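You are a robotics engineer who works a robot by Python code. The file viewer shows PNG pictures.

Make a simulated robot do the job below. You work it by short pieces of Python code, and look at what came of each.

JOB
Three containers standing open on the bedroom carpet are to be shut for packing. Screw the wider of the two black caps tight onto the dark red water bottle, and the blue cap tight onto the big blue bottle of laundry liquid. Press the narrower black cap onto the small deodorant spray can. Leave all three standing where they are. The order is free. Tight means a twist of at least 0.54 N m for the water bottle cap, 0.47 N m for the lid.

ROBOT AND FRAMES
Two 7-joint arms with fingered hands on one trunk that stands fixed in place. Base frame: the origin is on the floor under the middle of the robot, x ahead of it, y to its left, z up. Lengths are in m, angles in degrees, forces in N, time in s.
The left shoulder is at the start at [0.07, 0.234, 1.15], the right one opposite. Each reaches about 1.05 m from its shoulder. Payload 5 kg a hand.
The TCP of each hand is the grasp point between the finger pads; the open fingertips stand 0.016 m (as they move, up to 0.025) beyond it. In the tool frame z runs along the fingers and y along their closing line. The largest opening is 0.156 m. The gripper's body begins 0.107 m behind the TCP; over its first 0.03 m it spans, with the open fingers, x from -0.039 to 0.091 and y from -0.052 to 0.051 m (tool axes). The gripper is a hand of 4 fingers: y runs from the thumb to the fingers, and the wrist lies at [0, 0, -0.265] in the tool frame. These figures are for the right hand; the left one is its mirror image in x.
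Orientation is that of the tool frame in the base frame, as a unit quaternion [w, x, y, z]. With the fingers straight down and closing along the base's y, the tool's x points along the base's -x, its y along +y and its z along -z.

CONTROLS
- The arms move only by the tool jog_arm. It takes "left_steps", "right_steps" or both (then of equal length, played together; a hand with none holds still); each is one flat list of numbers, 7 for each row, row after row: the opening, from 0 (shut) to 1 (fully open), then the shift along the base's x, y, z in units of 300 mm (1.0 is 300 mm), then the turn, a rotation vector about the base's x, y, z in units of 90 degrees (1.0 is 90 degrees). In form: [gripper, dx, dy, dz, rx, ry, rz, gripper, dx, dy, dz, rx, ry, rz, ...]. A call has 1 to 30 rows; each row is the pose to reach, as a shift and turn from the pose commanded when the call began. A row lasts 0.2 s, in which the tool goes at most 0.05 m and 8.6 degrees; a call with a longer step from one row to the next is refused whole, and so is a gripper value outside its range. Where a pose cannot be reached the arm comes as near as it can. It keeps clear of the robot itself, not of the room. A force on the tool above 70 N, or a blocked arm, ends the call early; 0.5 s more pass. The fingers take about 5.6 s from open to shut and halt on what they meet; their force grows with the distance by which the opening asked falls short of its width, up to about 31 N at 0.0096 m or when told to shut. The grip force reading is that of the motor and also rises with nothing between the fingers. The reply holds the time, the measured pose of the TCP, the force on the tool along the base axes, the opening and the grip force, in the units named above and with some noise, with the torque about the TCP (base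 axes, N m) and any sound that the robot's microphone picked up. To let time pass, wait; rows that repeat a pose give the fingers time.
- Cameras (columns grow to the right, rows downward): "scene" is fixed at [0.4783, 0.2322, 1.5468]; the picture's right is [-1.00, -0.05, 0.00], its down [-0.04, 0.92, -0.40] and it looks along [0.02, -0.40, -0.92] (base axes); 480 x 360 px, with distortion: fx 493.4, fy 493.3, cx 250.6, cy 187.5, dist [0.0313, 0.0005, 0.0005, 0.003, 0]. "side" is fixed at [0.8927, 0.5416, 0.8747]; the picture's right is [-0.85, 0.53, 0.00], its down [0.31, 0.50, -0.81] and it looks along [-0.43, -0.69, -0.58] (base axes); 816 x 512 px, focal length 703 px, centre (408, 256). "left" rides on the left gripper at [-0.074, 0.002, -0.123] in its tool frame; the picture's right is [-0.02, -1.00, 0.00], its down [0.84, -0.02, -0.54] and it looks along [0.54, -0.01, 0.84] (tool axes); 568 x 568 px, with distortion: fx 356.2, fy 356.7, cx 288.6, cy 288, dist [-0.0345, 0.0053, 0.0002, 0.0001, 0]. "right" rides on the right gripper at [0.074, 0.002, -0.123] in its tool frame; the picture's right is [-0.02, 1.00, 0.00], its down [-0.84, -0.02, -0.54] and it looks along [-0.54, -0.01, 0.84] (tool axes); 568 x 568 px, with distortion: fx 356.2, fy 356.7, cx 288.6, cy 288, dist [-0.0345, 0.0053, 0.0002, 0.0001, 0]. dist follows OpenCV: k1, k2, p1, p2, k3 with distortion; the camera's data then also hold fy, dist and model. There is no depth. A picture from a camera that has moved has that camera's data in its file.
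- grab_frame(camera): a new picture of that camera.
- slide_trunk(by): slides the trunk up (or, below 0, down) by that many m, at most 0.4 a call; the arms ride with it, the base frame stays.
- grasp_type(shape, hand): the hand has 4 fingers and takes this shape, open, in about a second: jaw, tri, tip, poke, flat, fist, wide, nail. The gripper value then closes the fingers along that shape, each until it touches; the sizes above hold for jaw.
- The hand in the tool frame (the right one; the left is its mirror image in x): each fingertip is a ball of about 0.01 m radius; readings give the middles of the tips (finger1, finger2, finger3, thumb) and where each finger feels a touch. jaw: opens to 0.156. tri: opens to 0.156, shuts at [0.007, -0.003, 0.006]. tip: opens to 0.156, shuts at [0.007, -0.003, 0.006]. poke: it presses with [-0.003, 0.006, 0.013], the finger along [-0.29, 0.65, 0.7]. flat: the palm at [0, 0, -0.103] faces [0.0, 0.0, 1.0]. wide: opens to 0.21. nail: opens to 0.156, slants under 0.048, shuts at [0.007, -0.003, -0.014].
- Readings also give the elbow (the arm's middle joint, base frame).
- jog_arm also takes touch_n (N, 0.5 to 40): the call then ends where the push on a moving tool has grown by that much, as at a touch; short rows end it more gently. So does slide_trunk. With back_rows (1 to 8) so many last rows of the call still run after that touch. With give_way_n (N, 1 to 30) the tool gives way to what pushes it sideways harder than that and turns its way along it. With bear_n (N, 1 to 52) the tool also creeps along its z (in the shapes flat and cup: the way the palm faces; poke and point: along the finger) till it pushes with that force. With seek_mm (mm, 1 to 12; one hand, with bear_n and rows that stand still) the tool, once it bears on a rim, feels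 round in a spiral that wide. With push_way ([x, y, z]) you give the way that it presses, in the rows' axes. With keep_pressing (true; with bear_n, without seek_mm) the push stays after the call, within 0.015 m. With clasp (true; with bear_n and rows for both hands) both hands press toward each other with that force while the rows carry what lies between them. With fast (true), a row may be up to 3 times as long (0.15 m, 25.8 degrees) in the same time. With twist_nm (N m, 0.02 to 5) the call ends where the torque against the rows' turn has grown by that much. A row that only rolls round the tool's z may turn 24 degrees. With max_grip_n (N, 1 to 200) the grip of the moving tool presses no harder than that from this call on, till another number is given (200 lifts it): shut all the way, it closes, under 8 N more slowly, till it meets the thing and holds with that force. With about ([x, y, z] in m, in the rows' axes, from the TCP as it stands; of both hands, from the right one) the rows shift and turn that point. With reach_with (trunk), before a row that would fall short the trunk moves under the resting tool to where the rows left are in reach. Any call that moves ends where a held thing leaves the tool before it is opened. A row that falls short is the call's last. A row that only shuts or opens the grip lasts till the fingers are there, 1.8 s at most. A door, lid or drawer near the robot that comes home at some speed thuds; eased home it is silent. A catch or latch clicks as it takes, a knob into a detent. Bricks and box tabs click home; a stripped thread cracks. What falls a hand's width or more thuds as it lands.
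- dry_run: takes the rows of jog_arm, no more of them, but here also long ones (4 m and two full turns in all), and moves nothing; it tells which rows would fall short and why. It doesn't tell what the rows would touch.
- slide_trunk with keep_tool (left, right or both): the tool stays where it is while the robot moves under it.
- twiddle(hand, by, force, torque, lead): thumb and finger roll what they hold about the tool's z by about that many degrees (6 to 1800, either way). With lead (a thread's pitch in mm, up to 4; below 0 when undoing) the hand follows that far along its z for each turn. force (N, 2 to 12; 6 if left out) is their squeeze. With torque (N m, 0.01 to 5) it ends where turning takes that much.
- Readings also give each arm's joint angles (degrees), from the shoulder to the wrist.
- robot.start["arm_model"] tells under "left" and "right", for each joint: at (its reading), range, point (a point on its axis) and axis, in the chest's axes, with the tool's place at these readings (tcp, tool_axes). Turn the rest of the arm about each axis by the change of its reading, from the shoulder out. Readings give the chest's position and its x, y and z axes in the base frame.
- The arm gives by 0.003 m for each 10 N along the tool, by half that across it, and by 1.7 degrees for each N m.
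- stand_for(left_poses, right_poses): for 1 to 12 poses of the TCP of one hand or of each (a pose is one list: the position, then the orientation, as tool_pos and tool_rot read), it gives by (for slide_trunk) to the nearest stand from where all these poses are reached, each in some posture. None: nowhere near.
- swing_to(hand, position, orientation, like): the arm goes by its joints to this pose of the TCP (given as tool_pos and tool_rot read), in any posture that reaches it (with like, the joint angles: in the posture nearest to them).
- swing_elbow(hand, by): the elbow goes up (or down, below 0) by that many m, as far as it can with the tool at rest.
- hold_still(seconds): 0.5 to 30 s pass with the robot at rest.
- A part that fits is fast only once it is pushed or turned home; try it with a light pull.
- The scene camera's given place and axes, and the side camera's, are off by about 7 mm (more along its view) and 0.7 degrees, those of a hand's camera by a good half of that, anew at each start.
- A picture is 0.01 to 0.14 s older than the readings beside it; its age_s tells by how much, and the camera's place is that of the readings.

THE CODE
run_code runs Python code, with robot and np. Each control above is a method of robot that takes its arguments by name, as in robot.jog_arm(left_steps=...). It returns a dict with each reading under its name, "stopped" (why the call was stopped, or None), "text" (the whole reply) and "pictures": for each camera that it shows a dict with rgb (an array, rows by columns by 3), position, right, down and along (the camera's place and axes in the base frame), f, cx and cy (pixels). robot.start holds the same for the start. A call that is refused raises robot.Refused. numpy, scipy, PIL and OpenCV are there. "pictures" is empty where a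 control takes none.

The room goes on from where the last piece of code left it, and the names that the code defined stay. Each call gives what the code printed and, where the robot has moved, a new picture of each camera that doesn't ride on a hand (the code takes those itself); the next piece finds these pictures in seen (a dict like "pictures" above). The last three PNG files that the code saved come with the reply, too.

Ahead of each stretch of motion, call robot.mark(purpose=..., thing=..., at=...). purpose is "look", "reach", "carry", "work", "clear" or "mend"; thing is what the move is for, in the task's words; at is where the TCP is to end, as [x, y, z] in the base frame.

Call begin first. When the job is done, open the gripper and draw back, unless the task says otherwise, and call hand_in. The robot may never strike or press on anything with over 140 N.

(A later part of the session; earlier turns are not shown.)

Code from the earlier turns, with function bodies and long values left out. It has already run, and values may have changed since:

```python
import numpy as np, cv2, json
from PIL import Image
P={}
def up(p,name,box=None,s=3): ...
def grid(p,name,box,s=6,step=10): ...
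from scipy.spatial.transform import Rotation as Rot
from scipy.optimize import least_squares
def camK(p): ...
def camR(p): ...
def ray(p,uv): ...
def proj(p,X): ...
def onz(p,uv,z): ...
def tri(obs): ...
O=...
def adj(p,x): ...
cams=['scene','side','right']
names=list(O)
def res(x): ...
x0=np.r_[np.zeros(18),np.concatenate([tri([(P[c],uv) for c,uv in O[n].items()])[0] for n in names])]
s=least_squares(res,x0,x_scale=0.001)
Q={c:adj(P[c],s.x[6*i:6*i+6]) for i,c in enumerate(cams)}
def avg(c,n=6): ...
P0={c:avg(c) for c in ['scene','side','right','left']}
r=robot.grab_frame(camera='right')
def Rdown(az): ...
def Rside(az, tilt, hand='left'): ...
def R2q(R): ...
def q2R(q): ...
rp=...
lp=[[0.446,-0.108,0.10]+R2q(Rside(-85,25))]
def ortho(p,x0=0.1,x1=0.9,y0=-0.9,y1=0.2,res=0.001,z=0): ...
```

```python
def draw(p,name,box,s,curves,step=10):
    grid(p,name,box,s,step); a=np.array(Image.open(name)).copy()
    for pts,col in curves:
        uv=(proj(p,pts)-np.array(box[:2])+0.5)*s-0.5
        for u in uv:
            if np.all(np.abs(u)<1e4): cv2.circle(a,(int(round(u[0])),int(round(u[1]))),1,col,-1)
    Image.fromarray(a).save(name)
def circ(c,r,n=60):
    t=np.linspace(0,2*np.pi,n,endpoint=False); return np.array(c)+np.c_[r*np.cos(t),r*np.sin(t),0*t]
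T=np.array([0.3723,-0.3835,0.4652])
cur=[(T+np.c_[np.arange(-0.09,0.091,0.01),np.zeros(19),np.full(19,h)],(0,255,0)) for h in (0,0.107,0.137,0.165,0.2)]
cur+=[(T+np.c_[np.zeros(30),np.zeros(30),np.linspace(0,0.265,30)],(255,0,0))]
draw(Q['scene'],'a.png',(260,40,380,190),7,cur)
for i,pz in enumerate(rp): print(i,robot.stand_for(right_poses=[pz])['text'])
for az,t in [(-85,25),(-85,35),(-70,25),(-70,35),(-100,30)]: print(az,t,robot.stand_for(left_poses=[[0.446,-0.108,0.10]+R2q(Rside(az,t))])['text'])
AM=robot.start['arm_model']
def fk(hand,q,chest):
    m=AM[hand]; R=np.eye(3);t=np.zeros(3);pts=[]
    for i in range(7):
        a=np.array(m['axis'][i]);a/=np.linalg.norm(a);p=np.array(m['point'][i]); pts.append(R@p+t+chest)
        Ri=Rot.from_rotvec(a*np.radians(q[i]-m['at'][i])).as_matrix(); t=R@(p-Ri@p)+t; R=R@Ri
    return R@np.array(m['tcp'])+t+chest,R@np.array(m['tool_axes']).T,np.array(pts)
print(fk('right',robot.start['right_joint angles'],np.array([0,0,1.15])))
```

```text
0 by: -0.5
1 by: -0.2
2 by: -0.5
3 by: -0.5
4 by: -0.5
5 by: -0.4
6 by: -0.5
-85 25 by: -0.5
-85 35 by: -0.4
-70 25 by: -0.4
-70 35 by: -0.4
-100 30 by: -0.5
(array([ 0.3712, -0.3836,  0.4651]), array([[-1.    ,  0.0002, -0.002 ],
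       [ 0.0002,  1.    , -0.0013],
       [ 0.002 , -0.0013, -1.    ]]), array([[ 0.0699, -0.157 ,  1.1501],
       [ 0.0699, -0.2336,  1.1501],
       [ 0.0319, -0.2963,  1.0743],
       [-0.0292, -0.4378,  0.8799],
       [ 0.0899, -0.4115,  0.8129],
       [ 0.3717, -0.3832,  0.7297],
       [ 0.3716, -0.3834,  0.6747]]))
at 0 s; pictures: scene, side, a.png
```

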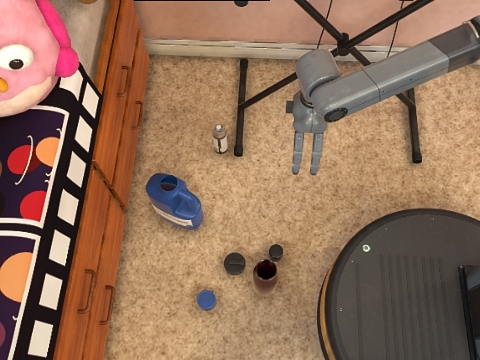

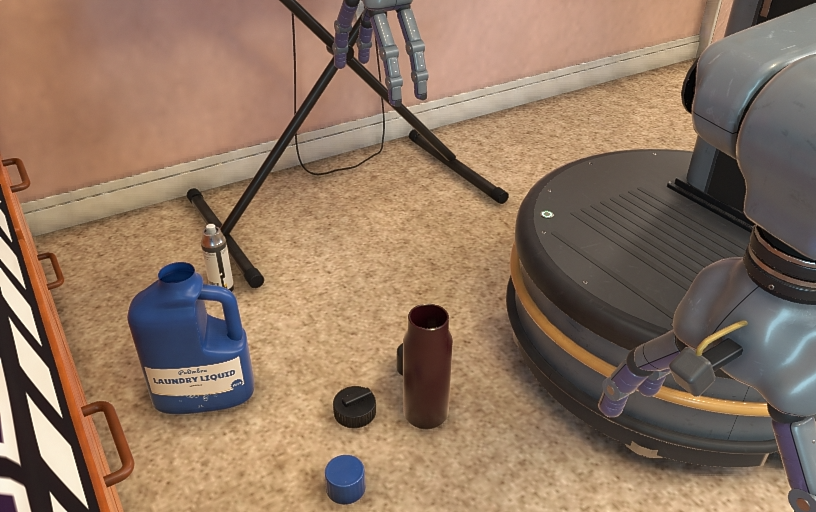

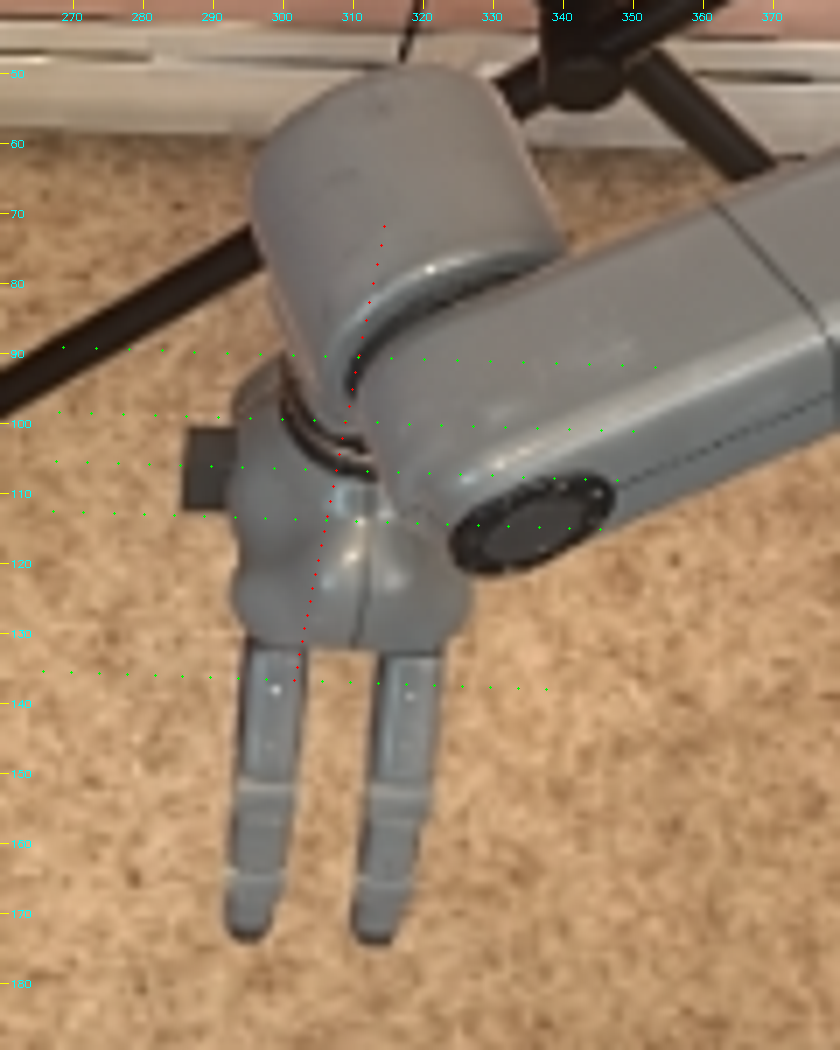

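```python
S={k:v for k,v in robot.start.items() if k not in('pictures',)}
def upd(r,show=True,hands=('left','right')):
    S.update({k:v for k,v in r.items() if k!='pictures'})
    if show:
        print('stopped:',r.get('stopped'),'clock',r.get('clock'),'chest',r.get('chest position'),{k:v for k,v in r.items() if k not in robot.start and not k.startswith(('left','right'))})
        for h in hands: print('  ',h,{k[len(h)+1:]:v for k,v in r.items() if k.startswith(h)})
    return r
def pose(h): return np.array(S[h+'_tool_pos']),q2R(S[h+'_tool_rot'])
def azim(h='right'): R=pose(h)[1]; return np.degrees(np.arctan2(R[1,0],R[0,0]))%360
G={'left':1.0,'right':1.0}
def curve(pts,r=0.04):
    pts=[np.array(p,float) for p in pts]; out=[pts[0]]
    for a,b,c in zip(pts,pts[1:],pts[2:]):
        la,lc=np.linalg.norm(a-b),np.linalg.norm(c-b); k=min(r,la*0.5,lc*0.5)
        p0=b+(a-b)/la*k;p2=b+(c-b)/lc*k
        out+=[(1-t)**2*p0+2*t*(1-t)*b+t*t*p2 for t in np.linspace(0,1,12)]
    out.append(pts[-1]); out=np.array(out); L=np.r_[0,np.cumsum(np.linalg.norm(np.diff(out,axis=0),axis=1))]
    return (lambda s:np.array([np.interp(s*L[-1],L,out[:,i]) for i in range(3)])),L[-1]
def ease(n):
    w=np.minimum(1,np.minimum(np.arange(1,n+1),np.arange(n,0,-1))/2.5); return np.cumsum(w)/w.sum()
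def plan(h,via,R=None,rv=None,g=None,r=0.04,rot=(0,1),gr=(0,0.7)):
    p0,R0=pose(h); f,L=curve([p0]+list(via),r)
    if rv is None: rv=np.degrees(Rot.from_matrix(R@R0.T).as_rotvec()) if R is not None else np.zeros(3); fix=np.zeros(3)
    else:
        rv=np.array(rv,float); fix=Rot.from_matrix(R@R0.T@Rot.from_rotvec(np.radians(rv)).as_matrix().T).as_rotvec() if R is not None else np.zeros(3)
    g0=G[h]; g1=g0 if g is None else g
    def row(s):
        u=np.clip((s-rot[0])/(rot[1]-rot[0]),0,1); w=np.clip((s-gr[0])/(gr[1]-gr[0]),0,1)
        v=np.degrees((Rot.from_rotvec(fix*u)*Rot.from_rotvec(np.radians(rv*u))).as_rotvec())
        n=np.linalg.norm(v)
        if n>1e-6 and np.linalg.norm(v-v/n*360-rv*u)<np.linalg.norm(v-rv*u): v=v-v/n*360
        return np.r_[g0+(g1-g0)*w,(f(s)-p0)/0.3,v/90]
    return row
def rows(plans,v=0.045,w=8.3,nmin=2):
    for n in range(nmin,80):
        out={h:np.array([pl(s) for s in ease(n)]) for h,pl in plans.items()}; ok=True
        for a in out.values():
            d=np.diff(np.vstack([np.zeros(7),a]),axis=0)
            if np.linalg.norm(d[:,1:4],axis=1).max()*0.3>v or np.linalg.norm(d[:,4:],axis=1).max()*90>w: ok=False
        if ok: return out
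def args(rs): return {h+'_steps':[round(float(x),5) for x in np.ravel(a)] for h,a in rs.items()}
def dry(rs): print(len(list(rs.values())[0]),'rows:',robot.dry_run(**args(rs))['text'])
def go(rs,show=True,**kw):
    r=robot.jog_arm(**args(rs),**kw)
    for h,a in rs.items(): G[h]=float(np.array(a)[-1][0])
    return upd(r,show,tuple(rs))
BOT=np.array([0.4455,-0.1079]); WID=np.array([0.5427,-0.1704])
RL=Rside(-75,13); Lpre=np.r_[BOT,0.09]-RL[:,2]*0.13
print(Lpre)
for az in (280,290,300,310):
    dry(rows({'right':plan('right',[np.r_[WID,0.5]],R=Rdown(az),g=0.52),'left':plan('left',[Lpre+[0,0,0.4]],R=RL,g=0.72)}))

def bp(a):
    g=np.log(a.mean(2)+10).astype(np.float32); return cv2.GaussianBlur(g,(0,0),1.3)-cv2.GaussianBlur(g,(0,0),6)
def carpet(a):
    a=cv2.GaussianBlur(a,(0,0),1.5); r,g,b=a[...,0]+1e-3,a[...,1],a[...,2]
    return (r>95)&(g/r>0.68)&(g/r<0.9)&(b/r>0.42)&(b/r<0.76)
def match(A,B,res=0.0015,x0=0.0,x1=0.88,y0=-0.95,y1=0.6,h=18,sr=12,thr=0.7):
    a=ortho(A,x0,x1,y0,y1,res);b=ortho(B,x0,x1,y0,y1,res); m=carpet(a)&carpet(b); fa,fb=bp(a),bp(b); out=[]
    for y in range(h+sr,a.shape[0]-h-sr,20):
        for x in range(h+sr,a.shape[1]-h-sr,20):
            if m[y-h-6:y+h+7,x-h-6:x+h+7].mean()<0.995: continue
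            c=cv2.matchTemplate(fb[y-h-sr:y+h+sr+1,x-h-sr:x+h+sr+1],fa[y-h:y+h+1,x-h:x+h+1],cv2.TM_CCOEFF_NORMED)
            j,i=np.unravel_index(c.argmax(),c.shape)
            if c[j,i]<thr or min(i,j)==0 or max(i,j)==2*sr: continue
            dx=i-sr+0.5*(c[j,i-1]-c[j,i+1])/(c[j,i-1]-2*c[j,i]+c[j,i+1]);dy=j-sr+0.5*(c[j-1,i]-c[j+1,i])/(c[j-1,i]-2*c[j,i]+c[j+1,i])
            out.append(np.r_[proj(A,[x0+x*res,y0+y*res,0])[0],proj(B,[x0+(x+dx)*res,y0+(y+dy)*res,0])[0],dx*res,dy*res])
    return np.array(out)
Q['left']=P0['left']
for a,b in [('scene','side'),('scene','right'),('side','right'),('side','left'),('scene','left')]:
    m=match(Q[a],Q[b]); print(a,b,len(m),(m[:,4:].mean(0),m[:,4:].std(0)) if len(m) else '')
grid(P0['side'],'a.png',(320,30,440,110),9); grid(P0['side'],'b.png',(585,350,705,430),9)
```

```text
[0.4127 0.0145 0.1192]
15 rows: every row is in reach
left fingertips at the last pose, as now bent (base frame): [[0.5, 0.028, 0.54], [0.498, 0.038, 0.497], [0.328, -0.008, 0.497], [0.33, -0.018, 0.54]]
right fingertips at the last pose, as now bent (base frame): [[0.461, -0.207, 0.494], [0.453, -0.164, 0.494], [0.625, -0.133, 0.494], [0.632, -0.177, 0.494]]
15 rows: every row is in reach
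left fingertips at the last pose, as now bent (base frame): [[0.5, 0.028, 0.54], [0.498, 0.038, 0.497], [0.328, -0.008, 0.497], [0.33, -0.018, 0.54]]
right fingertips at the last pose, as now bent (base frame): [[0.469, -0.221, 0.494], [0.453, -0.179, 0.494], [0.617, -0.12, 0.494], [0.632, -0.161, 0.494]]
17 rows: every row is in reach
left fingertips at the last pose, as now bent (base frame): [[0.5, 0.028, 0.54], [0.498, 0.038, 0.497], [0.328, -0.008, 0.497], [0.33, -0.018, 0.54]]
right fingertips at the last pose, as now bent (base frame): [[0.478, -0.233, 0.494], [0.456, -0.195, 0.494], [0.607, -0.108, 0.494], [0.629, -0.146, 0.494]]
18 rows: every row is in reach
left fingertips at the last pose, as now bent (base frame): [[0.5, 0.028, 0.54], [0.498, 0.038, 0.497], [0.328, -0.008, 0.497], [0.33, -0.018, 0.54]]
right fingertips at the last pose, as now bent (base frame): [[0.49, -0.243, 0.494], [0.462, -0.209, 0.494], [0.595, -0.097, 0.494], [0.623, -0.131, 0.494]]
scene side 290 (array([0.0014, 0.0027]), array([0.0003, 0.0009]))
scene right 221 (array([ 0.0006, -0.0016]), array([0.0008, 0.0007]))
side right 175 (array([-0.0004, -0.004 ]), array([0.0011, 0.0007]))
side left 10 (array([-0.0013, -0.0074]), array([0.0007, 0.0003]))
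scene left 10 (array([ 0.0016, -0.004 ]), array([0.0005, 0.0003]))
at 0 s; pictures: scene, side, a.png, b.png
```

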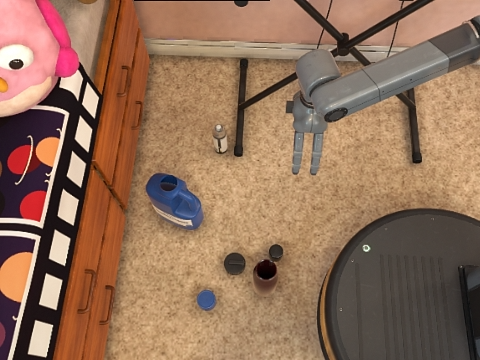

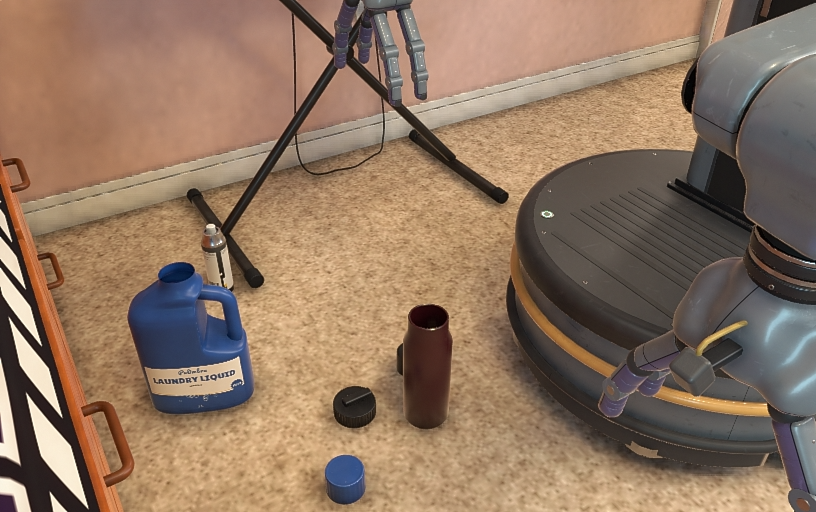

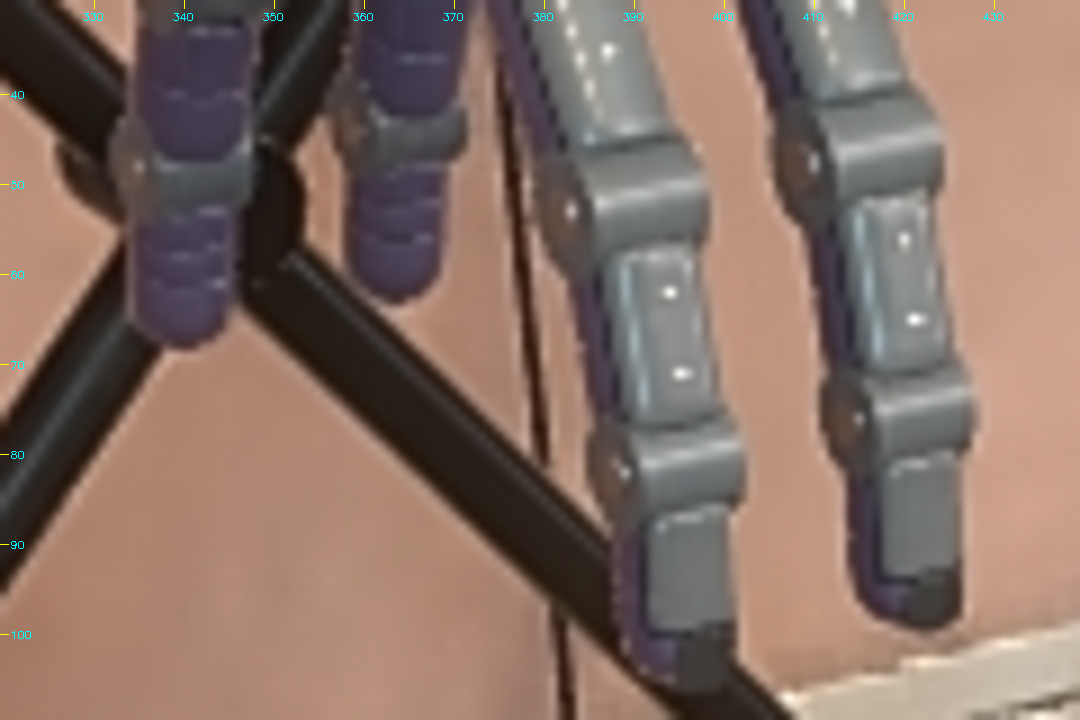

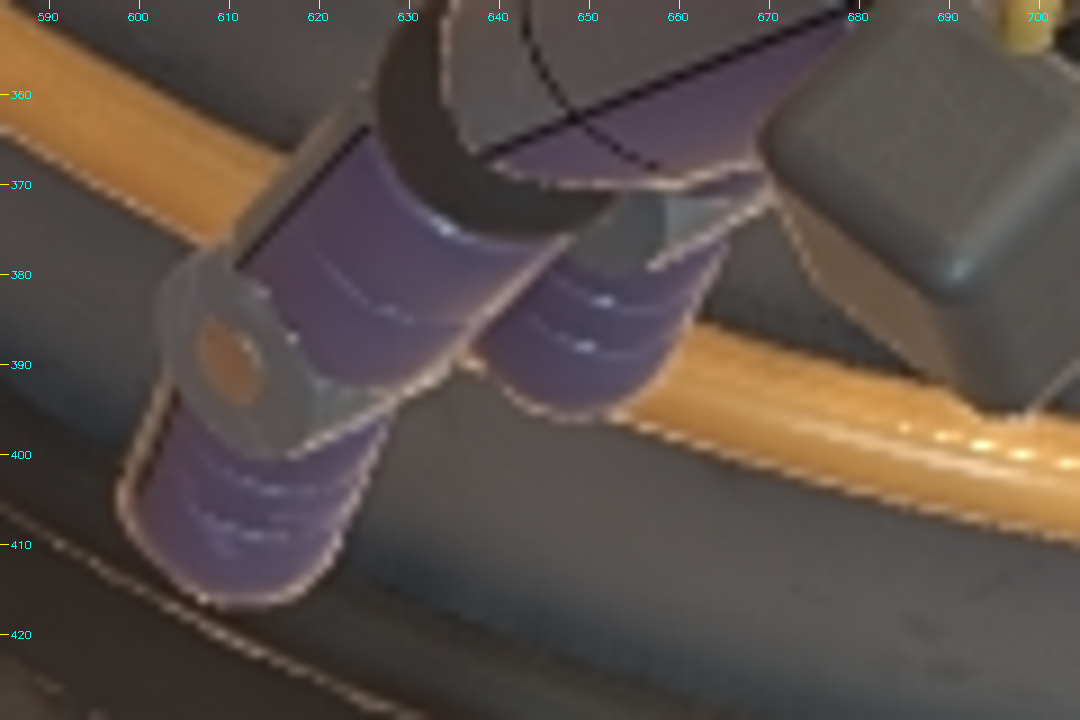

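```python
V={}  # views
def addview(name,cam,p=None,n=4):
    p=p or avg(cam,n); v={'cam':cam,'p':p,'S':dict(S)}
    if cam in('left','right'): v['T']=pose(cam)
    V[name]=v; return v
for c in P0: addview(c,c,P0[c])
CI={'scene':0,'side':1,'right':2,'left':3}
CX=np.zeros(25); CX[:6]=s.x[:6];CX[6:12]=s.x[6:12]
DV={}
def vcam(name,cx=None,dv=None):
    cx=CX if cx is None else cx; dv=DV if dv is None else dv
    v=V[name]; i=CI[v['cam']]; x=cx[6*i:6*i+6].copy()
    if 'T' in v:
        R=camR(v['p']).T; x=np.r_[R@x[:3],R@x[3:]]+dv.get(name,np.zeros(6))
    return adj(v['p'],x)
def tips(h,St=None):
    St=St or S; return np.array(St[h+'_tool_pos'])+np.array(St[h+'_fingertips'])@q2R(St[h+'_tool_rot']).T
tr,tl=tips('right'),tips('left')
KN=[('side',tr[2],(339.5,62.5),0.8),('side',tr[3],(363.3,57.7),0.8),('side',tr[1],(394.6,99.8),1),('side',tr[0],(420.3,93.2),1),('side',tl[3],(610.2,404.6),1.5),('side',tl[2],(648.3,384.6),1.5),('scene',tr[1],(294.8,170.5),0.8),('scene',tr[0],(312.8,171.0),0.8)]
MT={}
def addmatch(a,b,**kw):
    m=match(vcam(a),vcam(b),**kw)
    if len(m)>3:
        print(a,b,len(m),m[:,4:].mean(0),m[:,4:].std(0)); MT[a,b]=m[np.random.RandomState(0).permutation(len(m))[:80]]
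def onzN(p,uv,z):
    K,d=camK(p); n=cv2.undistortPoints(np.array(uv,float).reshape(-1,1,2),K,d)[:,0]; v=np.c_[n,np.ones(len(n))]@camR(p); o=np.array(p['position'])
    return o+v*((z-o[2])/v[:,2])[:,None]
PT={}
def BA():
    global CX,DV
    hv=[n for n in V if 'T' in V[n] and (any(n in k for k in MT) or any(n in o for o in O.values()))]; names=list(O)
    def unpack(x): return x[:25],{n:x[25+6*i:31+6*i] for i,n in enumerate(hv)},x[25+6*len(hv):].reshape(-1,3)
    def res(x,parts=False):
        cx,dv,pts=unpack(x); C={n:vcam(n,cx,dv) for n in V}; r={}
        sg=np.r_[[0.005]*3,[0.008]*3]; r['prior']=np.r_[cx[:24]/np.r_[sg,sg,sg*.55,sg*.55],cx[24]/0.002]
        r['dv']=np.concatenate([d/np.r_[[0.0003]*3,[0.0007]*3] for d in dv.values()])
        for (a,b),m in MT.items(): r[a,b]=((onzN(C[a],m[:,:2],cx[24])-onzN(C[b],m[:,2:4],cx[24]))[:,:2]/0.0006).ravel()
        r['kn']=np.concatenate([(proj(C[n],X)[0]-uv)/sd for n,X,uv,sd in KN])
        r['obj']=np.concatenate([(proj(C[c],pts[j])[0]-uv)/0.6 for j,n in enumerate(names) for c,uv in O[n].items()])
        return r if parts else np.concatenate(list(r.values()))
    x0=np.r_[CX,np.concatenate([DV.get(n,np.zeros(6)) for n in hv]),np.concatenate([tri([(vcam(c),uv) for c,uv in O[n].items()])[0] for n in names])]
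    so=least_squares(res,x0,x_scale=0.001,loss='soft_l1'); CX,DV,pts=unpack(so.x)
    print({k:round(float(np.sqrt(np.mean(v**2))),2) for k,v in res(so.x,True).items()}); print(CX[:24].reshape(4,6),CX[24])
    for n,p in zip(names,pts): PT[n]=p; print(n,p)
for a,b in [('scene','side'),('scene','right'),('side','right'),('side','left'),('scene','left')]: addmatch(a,b)
BA()
```

```text
scene side 290 [0.0014 0.0027] [0.0003 0.0009]
scene right 226 [-0.001  -0.0024] [0.0006 0.0006]
side right 177 [-0.0021 -0.0047] [0.0007 0.0005]
side left 10 [-0.0013 -0.0074] [0.0007 0.0003]
scene left 10 [ 0.0016 -0.004 ] [0.0005 0.0003]
{'prior': 0.75, 'dv': 0.07, ('scene', 'side'): 0.18, ('scene', 'right'): 0.16, ('side', 'right'): 0.12, ('side', 'left'): 0.52, ('scene', 'left'): 0.4, 'kn': 0.4, 'obj': 0.34}
[[ 0.0013 -0.0023  0.0089 -0.0013 -0.0006 -0.0038]
 [ 0.001  -0.004  -0.0034  0.0009  0.0038 -0.004 ]
 [-0.0006  0.0061  0.0016 -0.0019  0.0021 -0.0019]
 [-0.0006 -0.002   0.0014  0.0058 -0.0004 -0.0015]] -0.0004085562383669137
bottle [ 0.4522 -0.1098  0.2034]
wide [ 0.549  -0.1711  0.0243]
blue [ 0.6295 -0.0512  0.0383]
jug [ 0.7433 -0.3398  0.2524]
nozzle [ 0.6212 -0.5901  0.1527]
narrow [ 0.4188 -0.2115  0.0393]
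at 0 s; pictures: none, as the robot has not moved
```

```python
BOT=PT['bottle'][:2].copy(); WID=PT['wide'][:2].copy()
RL=Rside(-78,13); Lpre=np.r_[BOT,0.09]-RL[:,2]*0.13
rs=rows({'right':plan('right',[np.r_[WID+[0.004,-0.003],0.48]],R=Rdown(298),g=0.52),'left':plan('left',[Lpre+[0,0,0.38]],R=RL,g=0.72)})
dry(rs)
robot.mark(purpose='reach',thing='wider black cap',at=[float(WID[0]),float(WID[1]),0.02])
r=go(rs); print(r['text']); print(list(r['pictures']))
addview('r1','right'); addview('l1','left'); up(V['r1']['p'],'a.png',s=1.8); up(V['l1']['p'],'b.png',s=1.8)
for h in('left','right'): print(fk(h,S[h+'_joint angles'],np.array(S['chest position']))[2])
```

```text
16 rows: every row is in reach
left fingertips at the last pose, as now bent (base frame): [[0.514, 0.023, 0.52], [0.512, 0.033, 0.477], [0.34, -0.004, 0.477], [0.342, -0.014, 0.52]]
right fingertips at the last pose, as now bent (base frame): [[0.487, -0.234, 0.474], [0.466, -0.195, 0.474], [0.619, -0.114, 0.474], [0.64, -0.153, 0.474]]
stopped: None clock 3.7 chest [-0.0006, -0.0, 1.1503] {}
   right {'tool_pos': [0.5534, -0.173, 0.48], 'tool_rot': [0.0, 0.859, -0.512, 0.001], 'ft_force': [-0.2, 0.9, -1.0], 'wrist_torque': [-0.01, 0.03, -0.01], 'width': 0.0804, 'grasp_force': 0.0, 'shape': 'jaw', 'fingertips': [[0.0217, 0.0494, 0.0052], [-0.0221, 0.0493, 0.0071], [-0.022, -0.0499, 0.0053], [0.0227, -0.0496, 0.0065]], 'joint angles': [21.4, 31.8, -55.6, 88.1, 36.4, -77.0, -163.8], 'elbow': [0.2019, -0.3952, 0.8661], "joints allow a turn about the tool's z of": [220.0, -10.0]}
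   left {'tool_pos': [0.4261, 0.0139, 0.4996], 'tool_rot': [0.484, 0.493, 0.607, -0.393], 'ft_force': [0.1, -0.1, 0.1], 'wrist_torque': [0.0, 0.01, -0.01], 'width': 0.1146, 'grasp_force': 0.1, 'shape': 'jaw', 'fingertips': [[-0.0216, 0.0659, 0.0069], [0.0224, 0.0659, 0.0069], [0.0217, -0.0674, 0.0066], [-0.0215, -0.0658, 0.0054]], 'joint angles': [-12.9, 17.1, -13.8, 83.8, 100.7, -63.1, -18.9], 'elbow': [0.0263, 0.3307, 0.8127], "joints allow a turn about the tool's z of": [150.0, -220.0]}
clock: 3.7
left_tool_pos: [0.4261, 0.0139, 0.4996]
left_tool_rot: [0.484, 0.493, 0.607, -0.393]
left_ft_force: [0.1, -0.1, 0.1]
left_wrist_torque: [0.0, 0.01, -0.01]
left_width: 0.1146
left_grasp_force: 0.1
left_shape: jaw
left_fingertips: [[-0.0216, 0.0659, 0.0069], [0.0224, 0.0659, 0.0069], [0.0217, -0.0674, 0.0066], [-0.0215, -0.0658, 0.0054]]
left_joint angles: [-12.9, 17.1, -13.8, 83.8, 100.7, -63.1, -18.9]
left_elbow: [0.0263, 0.3307, 0.8127]
right_tool_pos: [0.5534, -0.173, 0.48]
right_tool_rot: [0.0, 0.859, -0.512, 0.001]
right_ft_force: [-0.2, 0.9, -1.0]
right_wrist_torque: [-0.01, 0.03, -0.01]
right_width: 0.0804
right_grasp_force: 0.0
right_shape: jaw
right_fingertips: [[0.0217, 0.0494, 0.0052], [-0.0221, 0.0493, 0.0071], [-0.022, -0.0499, 0.0053], [0.0227, -0.0496, 0.0065]]
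right_joint angles: [21.4, 31.8, -55.6, 88.1, 36.4, -77.0, -163.8]
right_elbow: [0.2019, -0.3952, 0.8661]
left joints allow a turn about the tool's z of: [150.0, -220.0]
right joints allow a turn about the tool's z of: [220.0, -10.0]
trunk travel left (down, up): [-0.536, 0.404]
chest position: [-0.0006, -0.0, 1.1503]
chest axes: [[1.0, 0.0, -0.0001], [0.0, 1.0, 0.0], [0.0001, 0.0, 1.0]]
[]
[[0.0693 0.157  1.1504]
 [0.0693 0.2336 1.1504]
 [0.0468 0.2646 1.0521]
 [0.0249 0.3295 0.8136]
 [0.1367 0.3135 0.7323]
 [0.3715 0.267  0.5593]
 [0.3825 0.2145 0.5471]]
[[ 0.0693 -0.157   1.1504]
 [ 0.0693 -0.2336  1.1504]
 [ 0.102  -0.2891  1.067 ]
 [ 0.2008 -0.3956  0.8658]
 [ 0.3041 -0.3213  0.8097]
 [ 0.5513 -0.1733  0.7451]
 [ 0.5513 -0.1734  0.6901]]
at 4 s; pictures: scene, side, a.png, b.png
```

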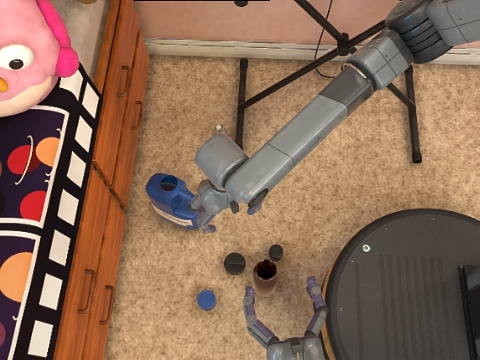

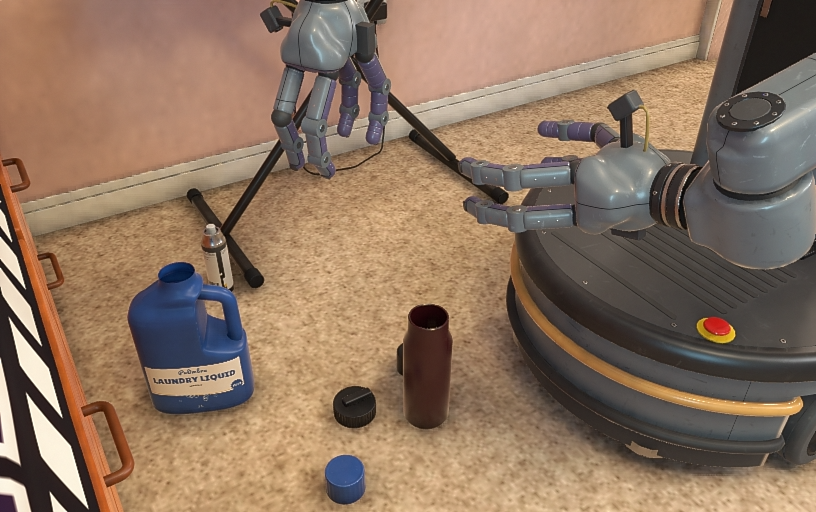

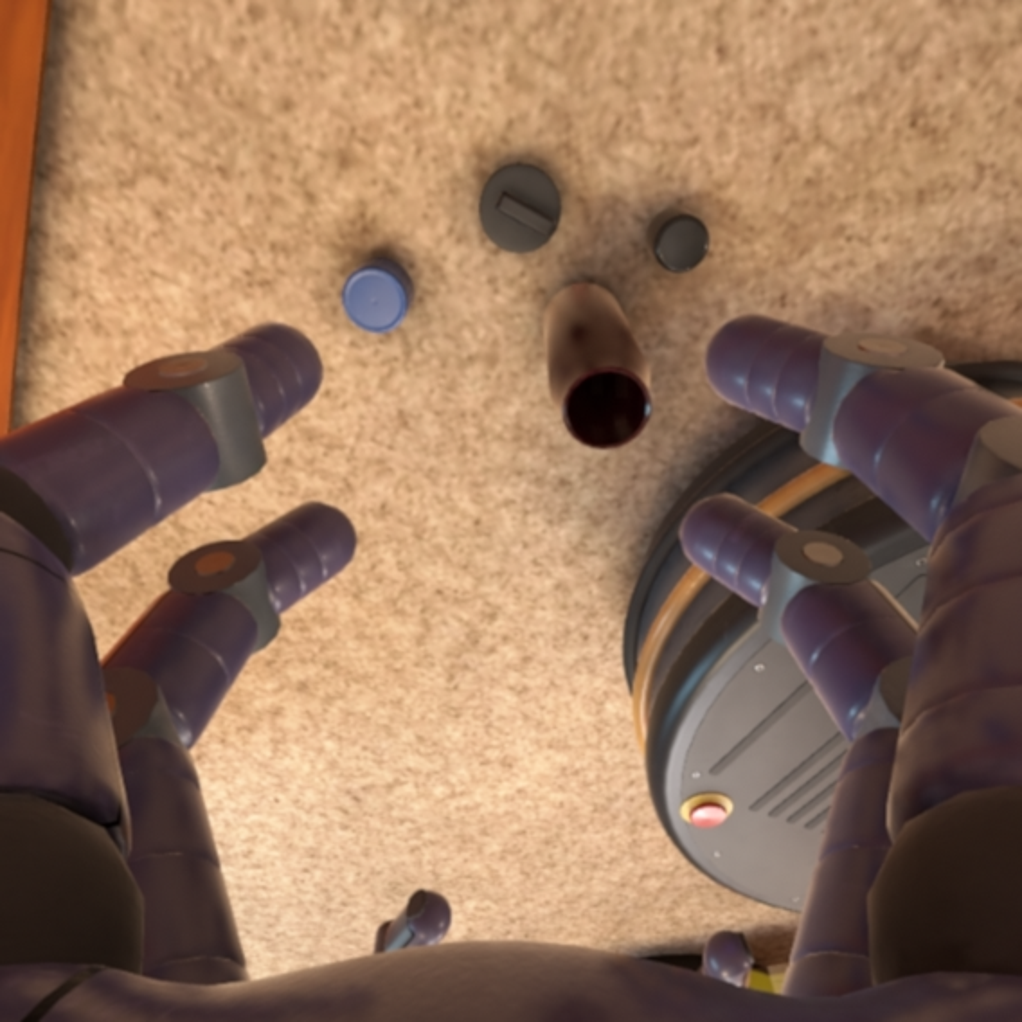

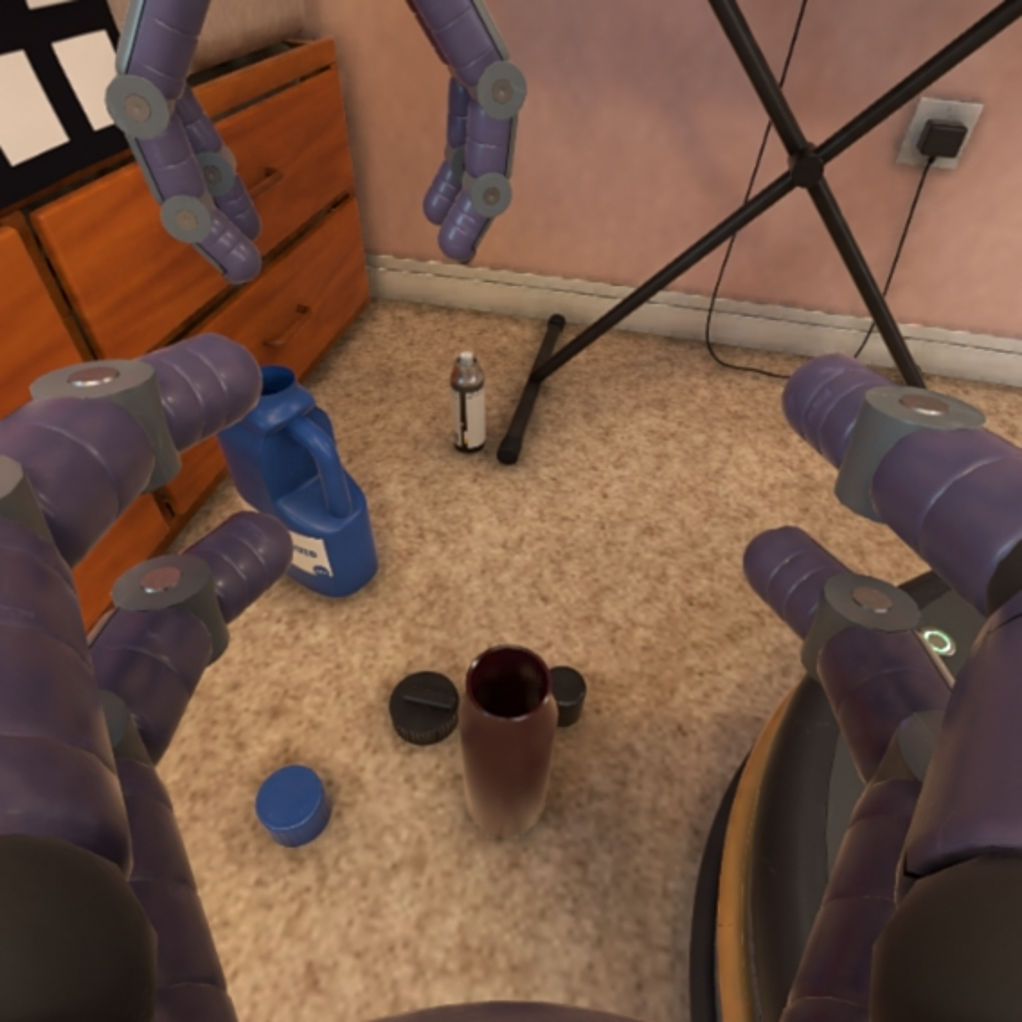

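```python
for a in('scene','side'):
    for b in('r1','l1'): addmatch(a,b)
addmatch('right','r1');addmatch('r1','l1')
def px(X,Y,s=1.8,o=(0,0)): return (X/s-0.5+o[0],Y/s-0.5+o[1])
O['bottle']['r1']=px(607,407.5);O['bottle']['l1']=px(509,682);O['blue']['r1']=px(375,299);O['nozzle']['l1']=px(466,355.5)
BA()
print(onz(vcam('r1'),px(624,640),0.03),onz(vcam('r1'),px(680,495),0.03),onz(vcam('scene'),(318,320),0.03),onz(vcam('scene'),(320,320),0.13))
b=PT['bottle'];w=PT['wide'];bl=PT['blue'];na=PT['narrow']
def capc(c,r): return [(circ(c,r,40),(0,255,0)),(circ([c[0],c[1],0],r,40),(255,0,0))]
cur=[(circ(b,0.030),(0,255,0)),(circ([b[0],b[1],0.003],0.036),(255,0,0)),(circ([b[0],b[1],0.165],0.036),(0,255,255))]+capc(w,0.034)+capc(bl,0.029)+capc(na,0.0225)
draw(vcam('r1'),'a.png',(180,80,410,260),5,cur);draw(vcam('l1'),'b.png',(130,340,340,480),6,cur);draw(vcam('side'),'c.png',(310,290,470,512),5,cur)
```

```text
scene r1 105 [0.0014 0.0028] [0.0003 0.0004]
scene l1 265 [ 0.0017 -0.0005] [0.0012 0.0012]
side r1 51 [0.0014 0.0026] [0.0004 0.0004]
side l1 279 [ 0.001  -0.0001] [0.0013 0.0013]
right r1 65 [0.0015 0.0031] [0.0002 0.0003]
r1 l1 54 [ 0.0013 -0.0029] [0.0011 0.0009]
{'prior': 0.86, 'dv': 0.51, ('scene', 'side'): 0.18, ('scene', 'right'): 0.18, ('side', 'right'): 0.15, ('side', 'left'): 0.6, ('scene', 'left'): 0.45, ('scene', 'r1'): 0.34, ('scene', 'l1'): 0.34, ('side', 'r1'): 0.4, ('side', 'l1'): 0.27, ('right', 'r1'): 0.4, ('r1', 'l1'): 0.23, 'kn': 0.67, 'obj': 0.52}
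[[ 0.0027 -0.0019  0.0065 -0.0011  0.0005 -0.0035]
 [-0.0003 -0.0041 -0.0046  0.0008  0.0044 -0.0036]
 [ 0.0016  0.0066  0.0012 -0.0019  0.0023 -0.0026]
 [ 0.0014  0.0011  0.0014  0.0078 -0.0021 -0.0069]] 0.0015489356179495463
bottle [ 0.4526 -0.1083  0.2044]
wide [ 0.5487 -0.1692  0.0262]
blue [ 0.6291 -0.0501  0.0397]
jug [ 0.7426 -0.3373  0.2535]
nozzle [ 0.6212 -0.587   0.1537]
narrow [ 0.4188 -0.2095  0.0411]
[0.2197 0.1971 0.03  ] [ 0.2775 -0.0045  0.03  ] [ 0.288  -0.0038  0.03  ] [0.2951 0.0113 0.13  ]
at 4 s; pictures: a.png, b.png, c.png
```

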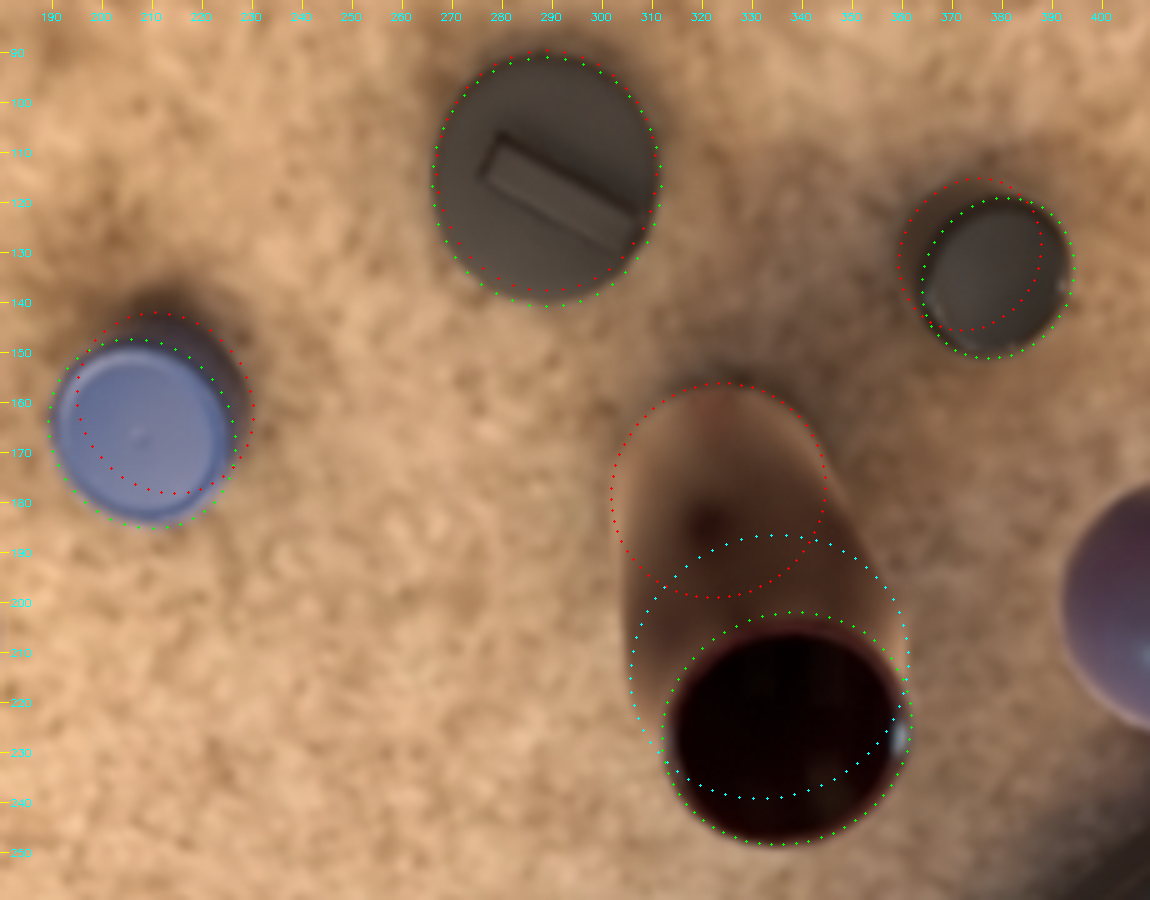

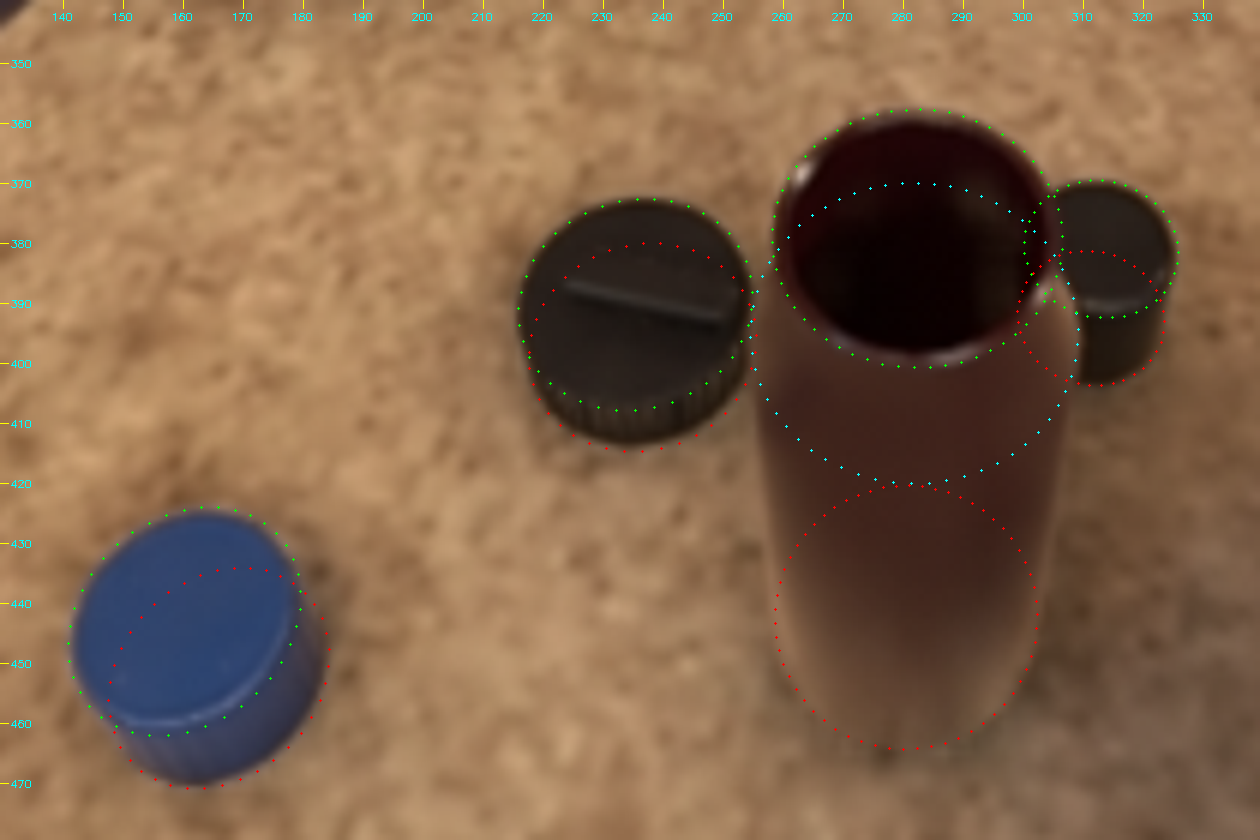

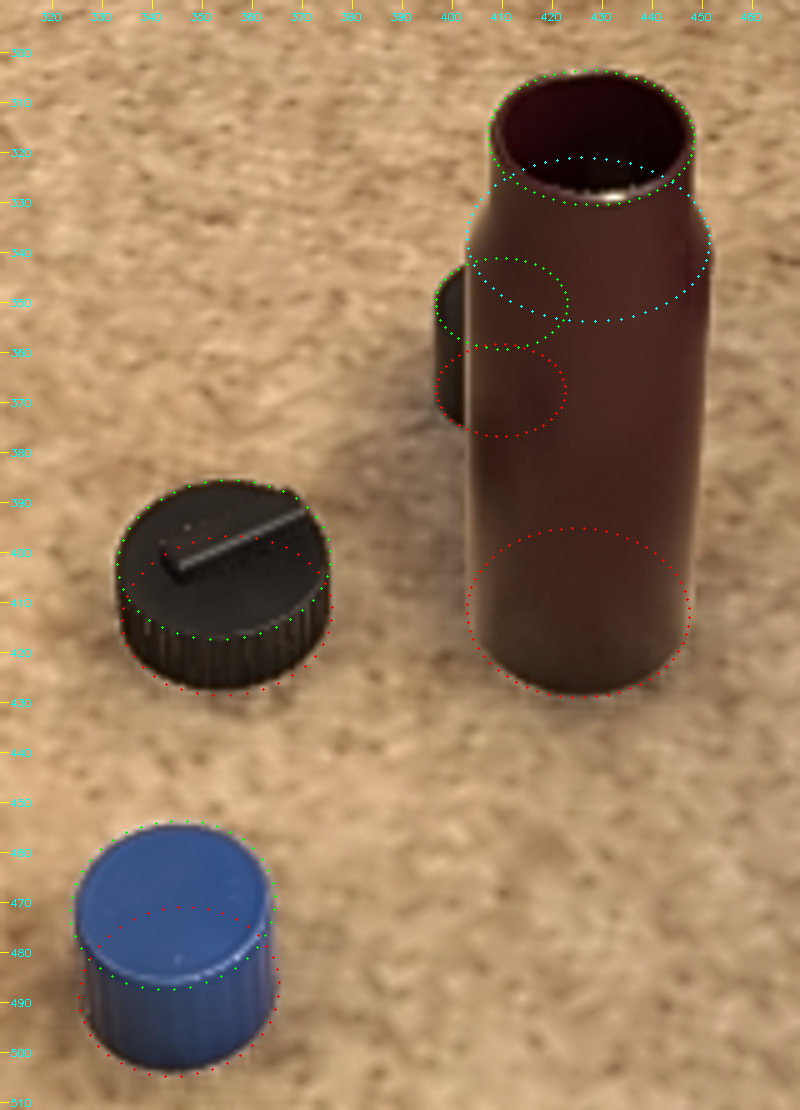

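```python
r=upd(robot.slide_trunk(by=-0.38))
addview('r2','right'); addview('l2','left')
def tipc(n,h):
    p=vcam(n); out=[]
    for t in tips(h,V[n]['S']):
        d=t-p['position']; d/=np.linalg.norm(d); e1=np.cross(d,[0.3,0.5,0.1]); e1/=np.linalg.norm(e1); e2=np.cross(d,e1); a=np.linspace(0,6.28,30)
        out.append((t+0.01*(np.outer(np.cos(a),e1)+np.outer(np.sin(a),e2)),(255,255,0)))
    return out
draw(vcam('r2'),'a.png',(0,0,568,568),2,cur+tipc('r2','right'),50);draw(vcam('l2'),'b.png',(0,0,568,568),2,cur+tipc('l2','left'),50)
```

```text
stopped: None clock 8.8 chest [0.0004, 0.0001, 0.7685] {}
   left {'tool_pos': [0.4245, 0.0163, 0.1196], 'tool_rot': [0.482, 0.493, 0.608, -0.393], 'ft_force': [1.3, 0.2, 0.2], 'wrist_torque': [-0.03, 0.02, -0.03], 'width': 0.1146, 'grasp_force': 0.0, 'shape': 'jaw', 'fingertips': [[-0.0216, 0.0659, 0.0069], [0.0224, 0.0659, 0.0069], [0.0217, -0.0674, 0.0066], [-0.0215, -0.0658, 0.0054]], 'joint angles': [-12.9, 17.5, -14.0, 84.0, 100.9, -62.8, -18.7], 'elbow': [0.0279, 0.3295, 0.4331]}
   right {'tool_pos': [0.553, -0.173, 0.1003], 'tool_rot': [-0.001, 0.858, -0.514, 0.0], 'ft_force': [1.0, 0.6, 0.0], 'wrist_torque': [0.05, 0.0, 0.0], 'width': 0.0804, 'grasp_force': 0.0, 'shape': 'jaw', 'fingertips': [[0.0217, 0.0494, 0.0052], [-0.0221, 0.0493, 0.0071], [-0.022, -0.0499, 0.0053], [0.0227, -0.0496, 0.0065]], 'joint angles': [21.0, 31.5, -54.8, 88.2, 35.9, -77.4, -164.0], 'elbow': [0.1995, -0.3942, 0.4812]}
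at 9 s; pictures: scene, side, a.png, b.png
```

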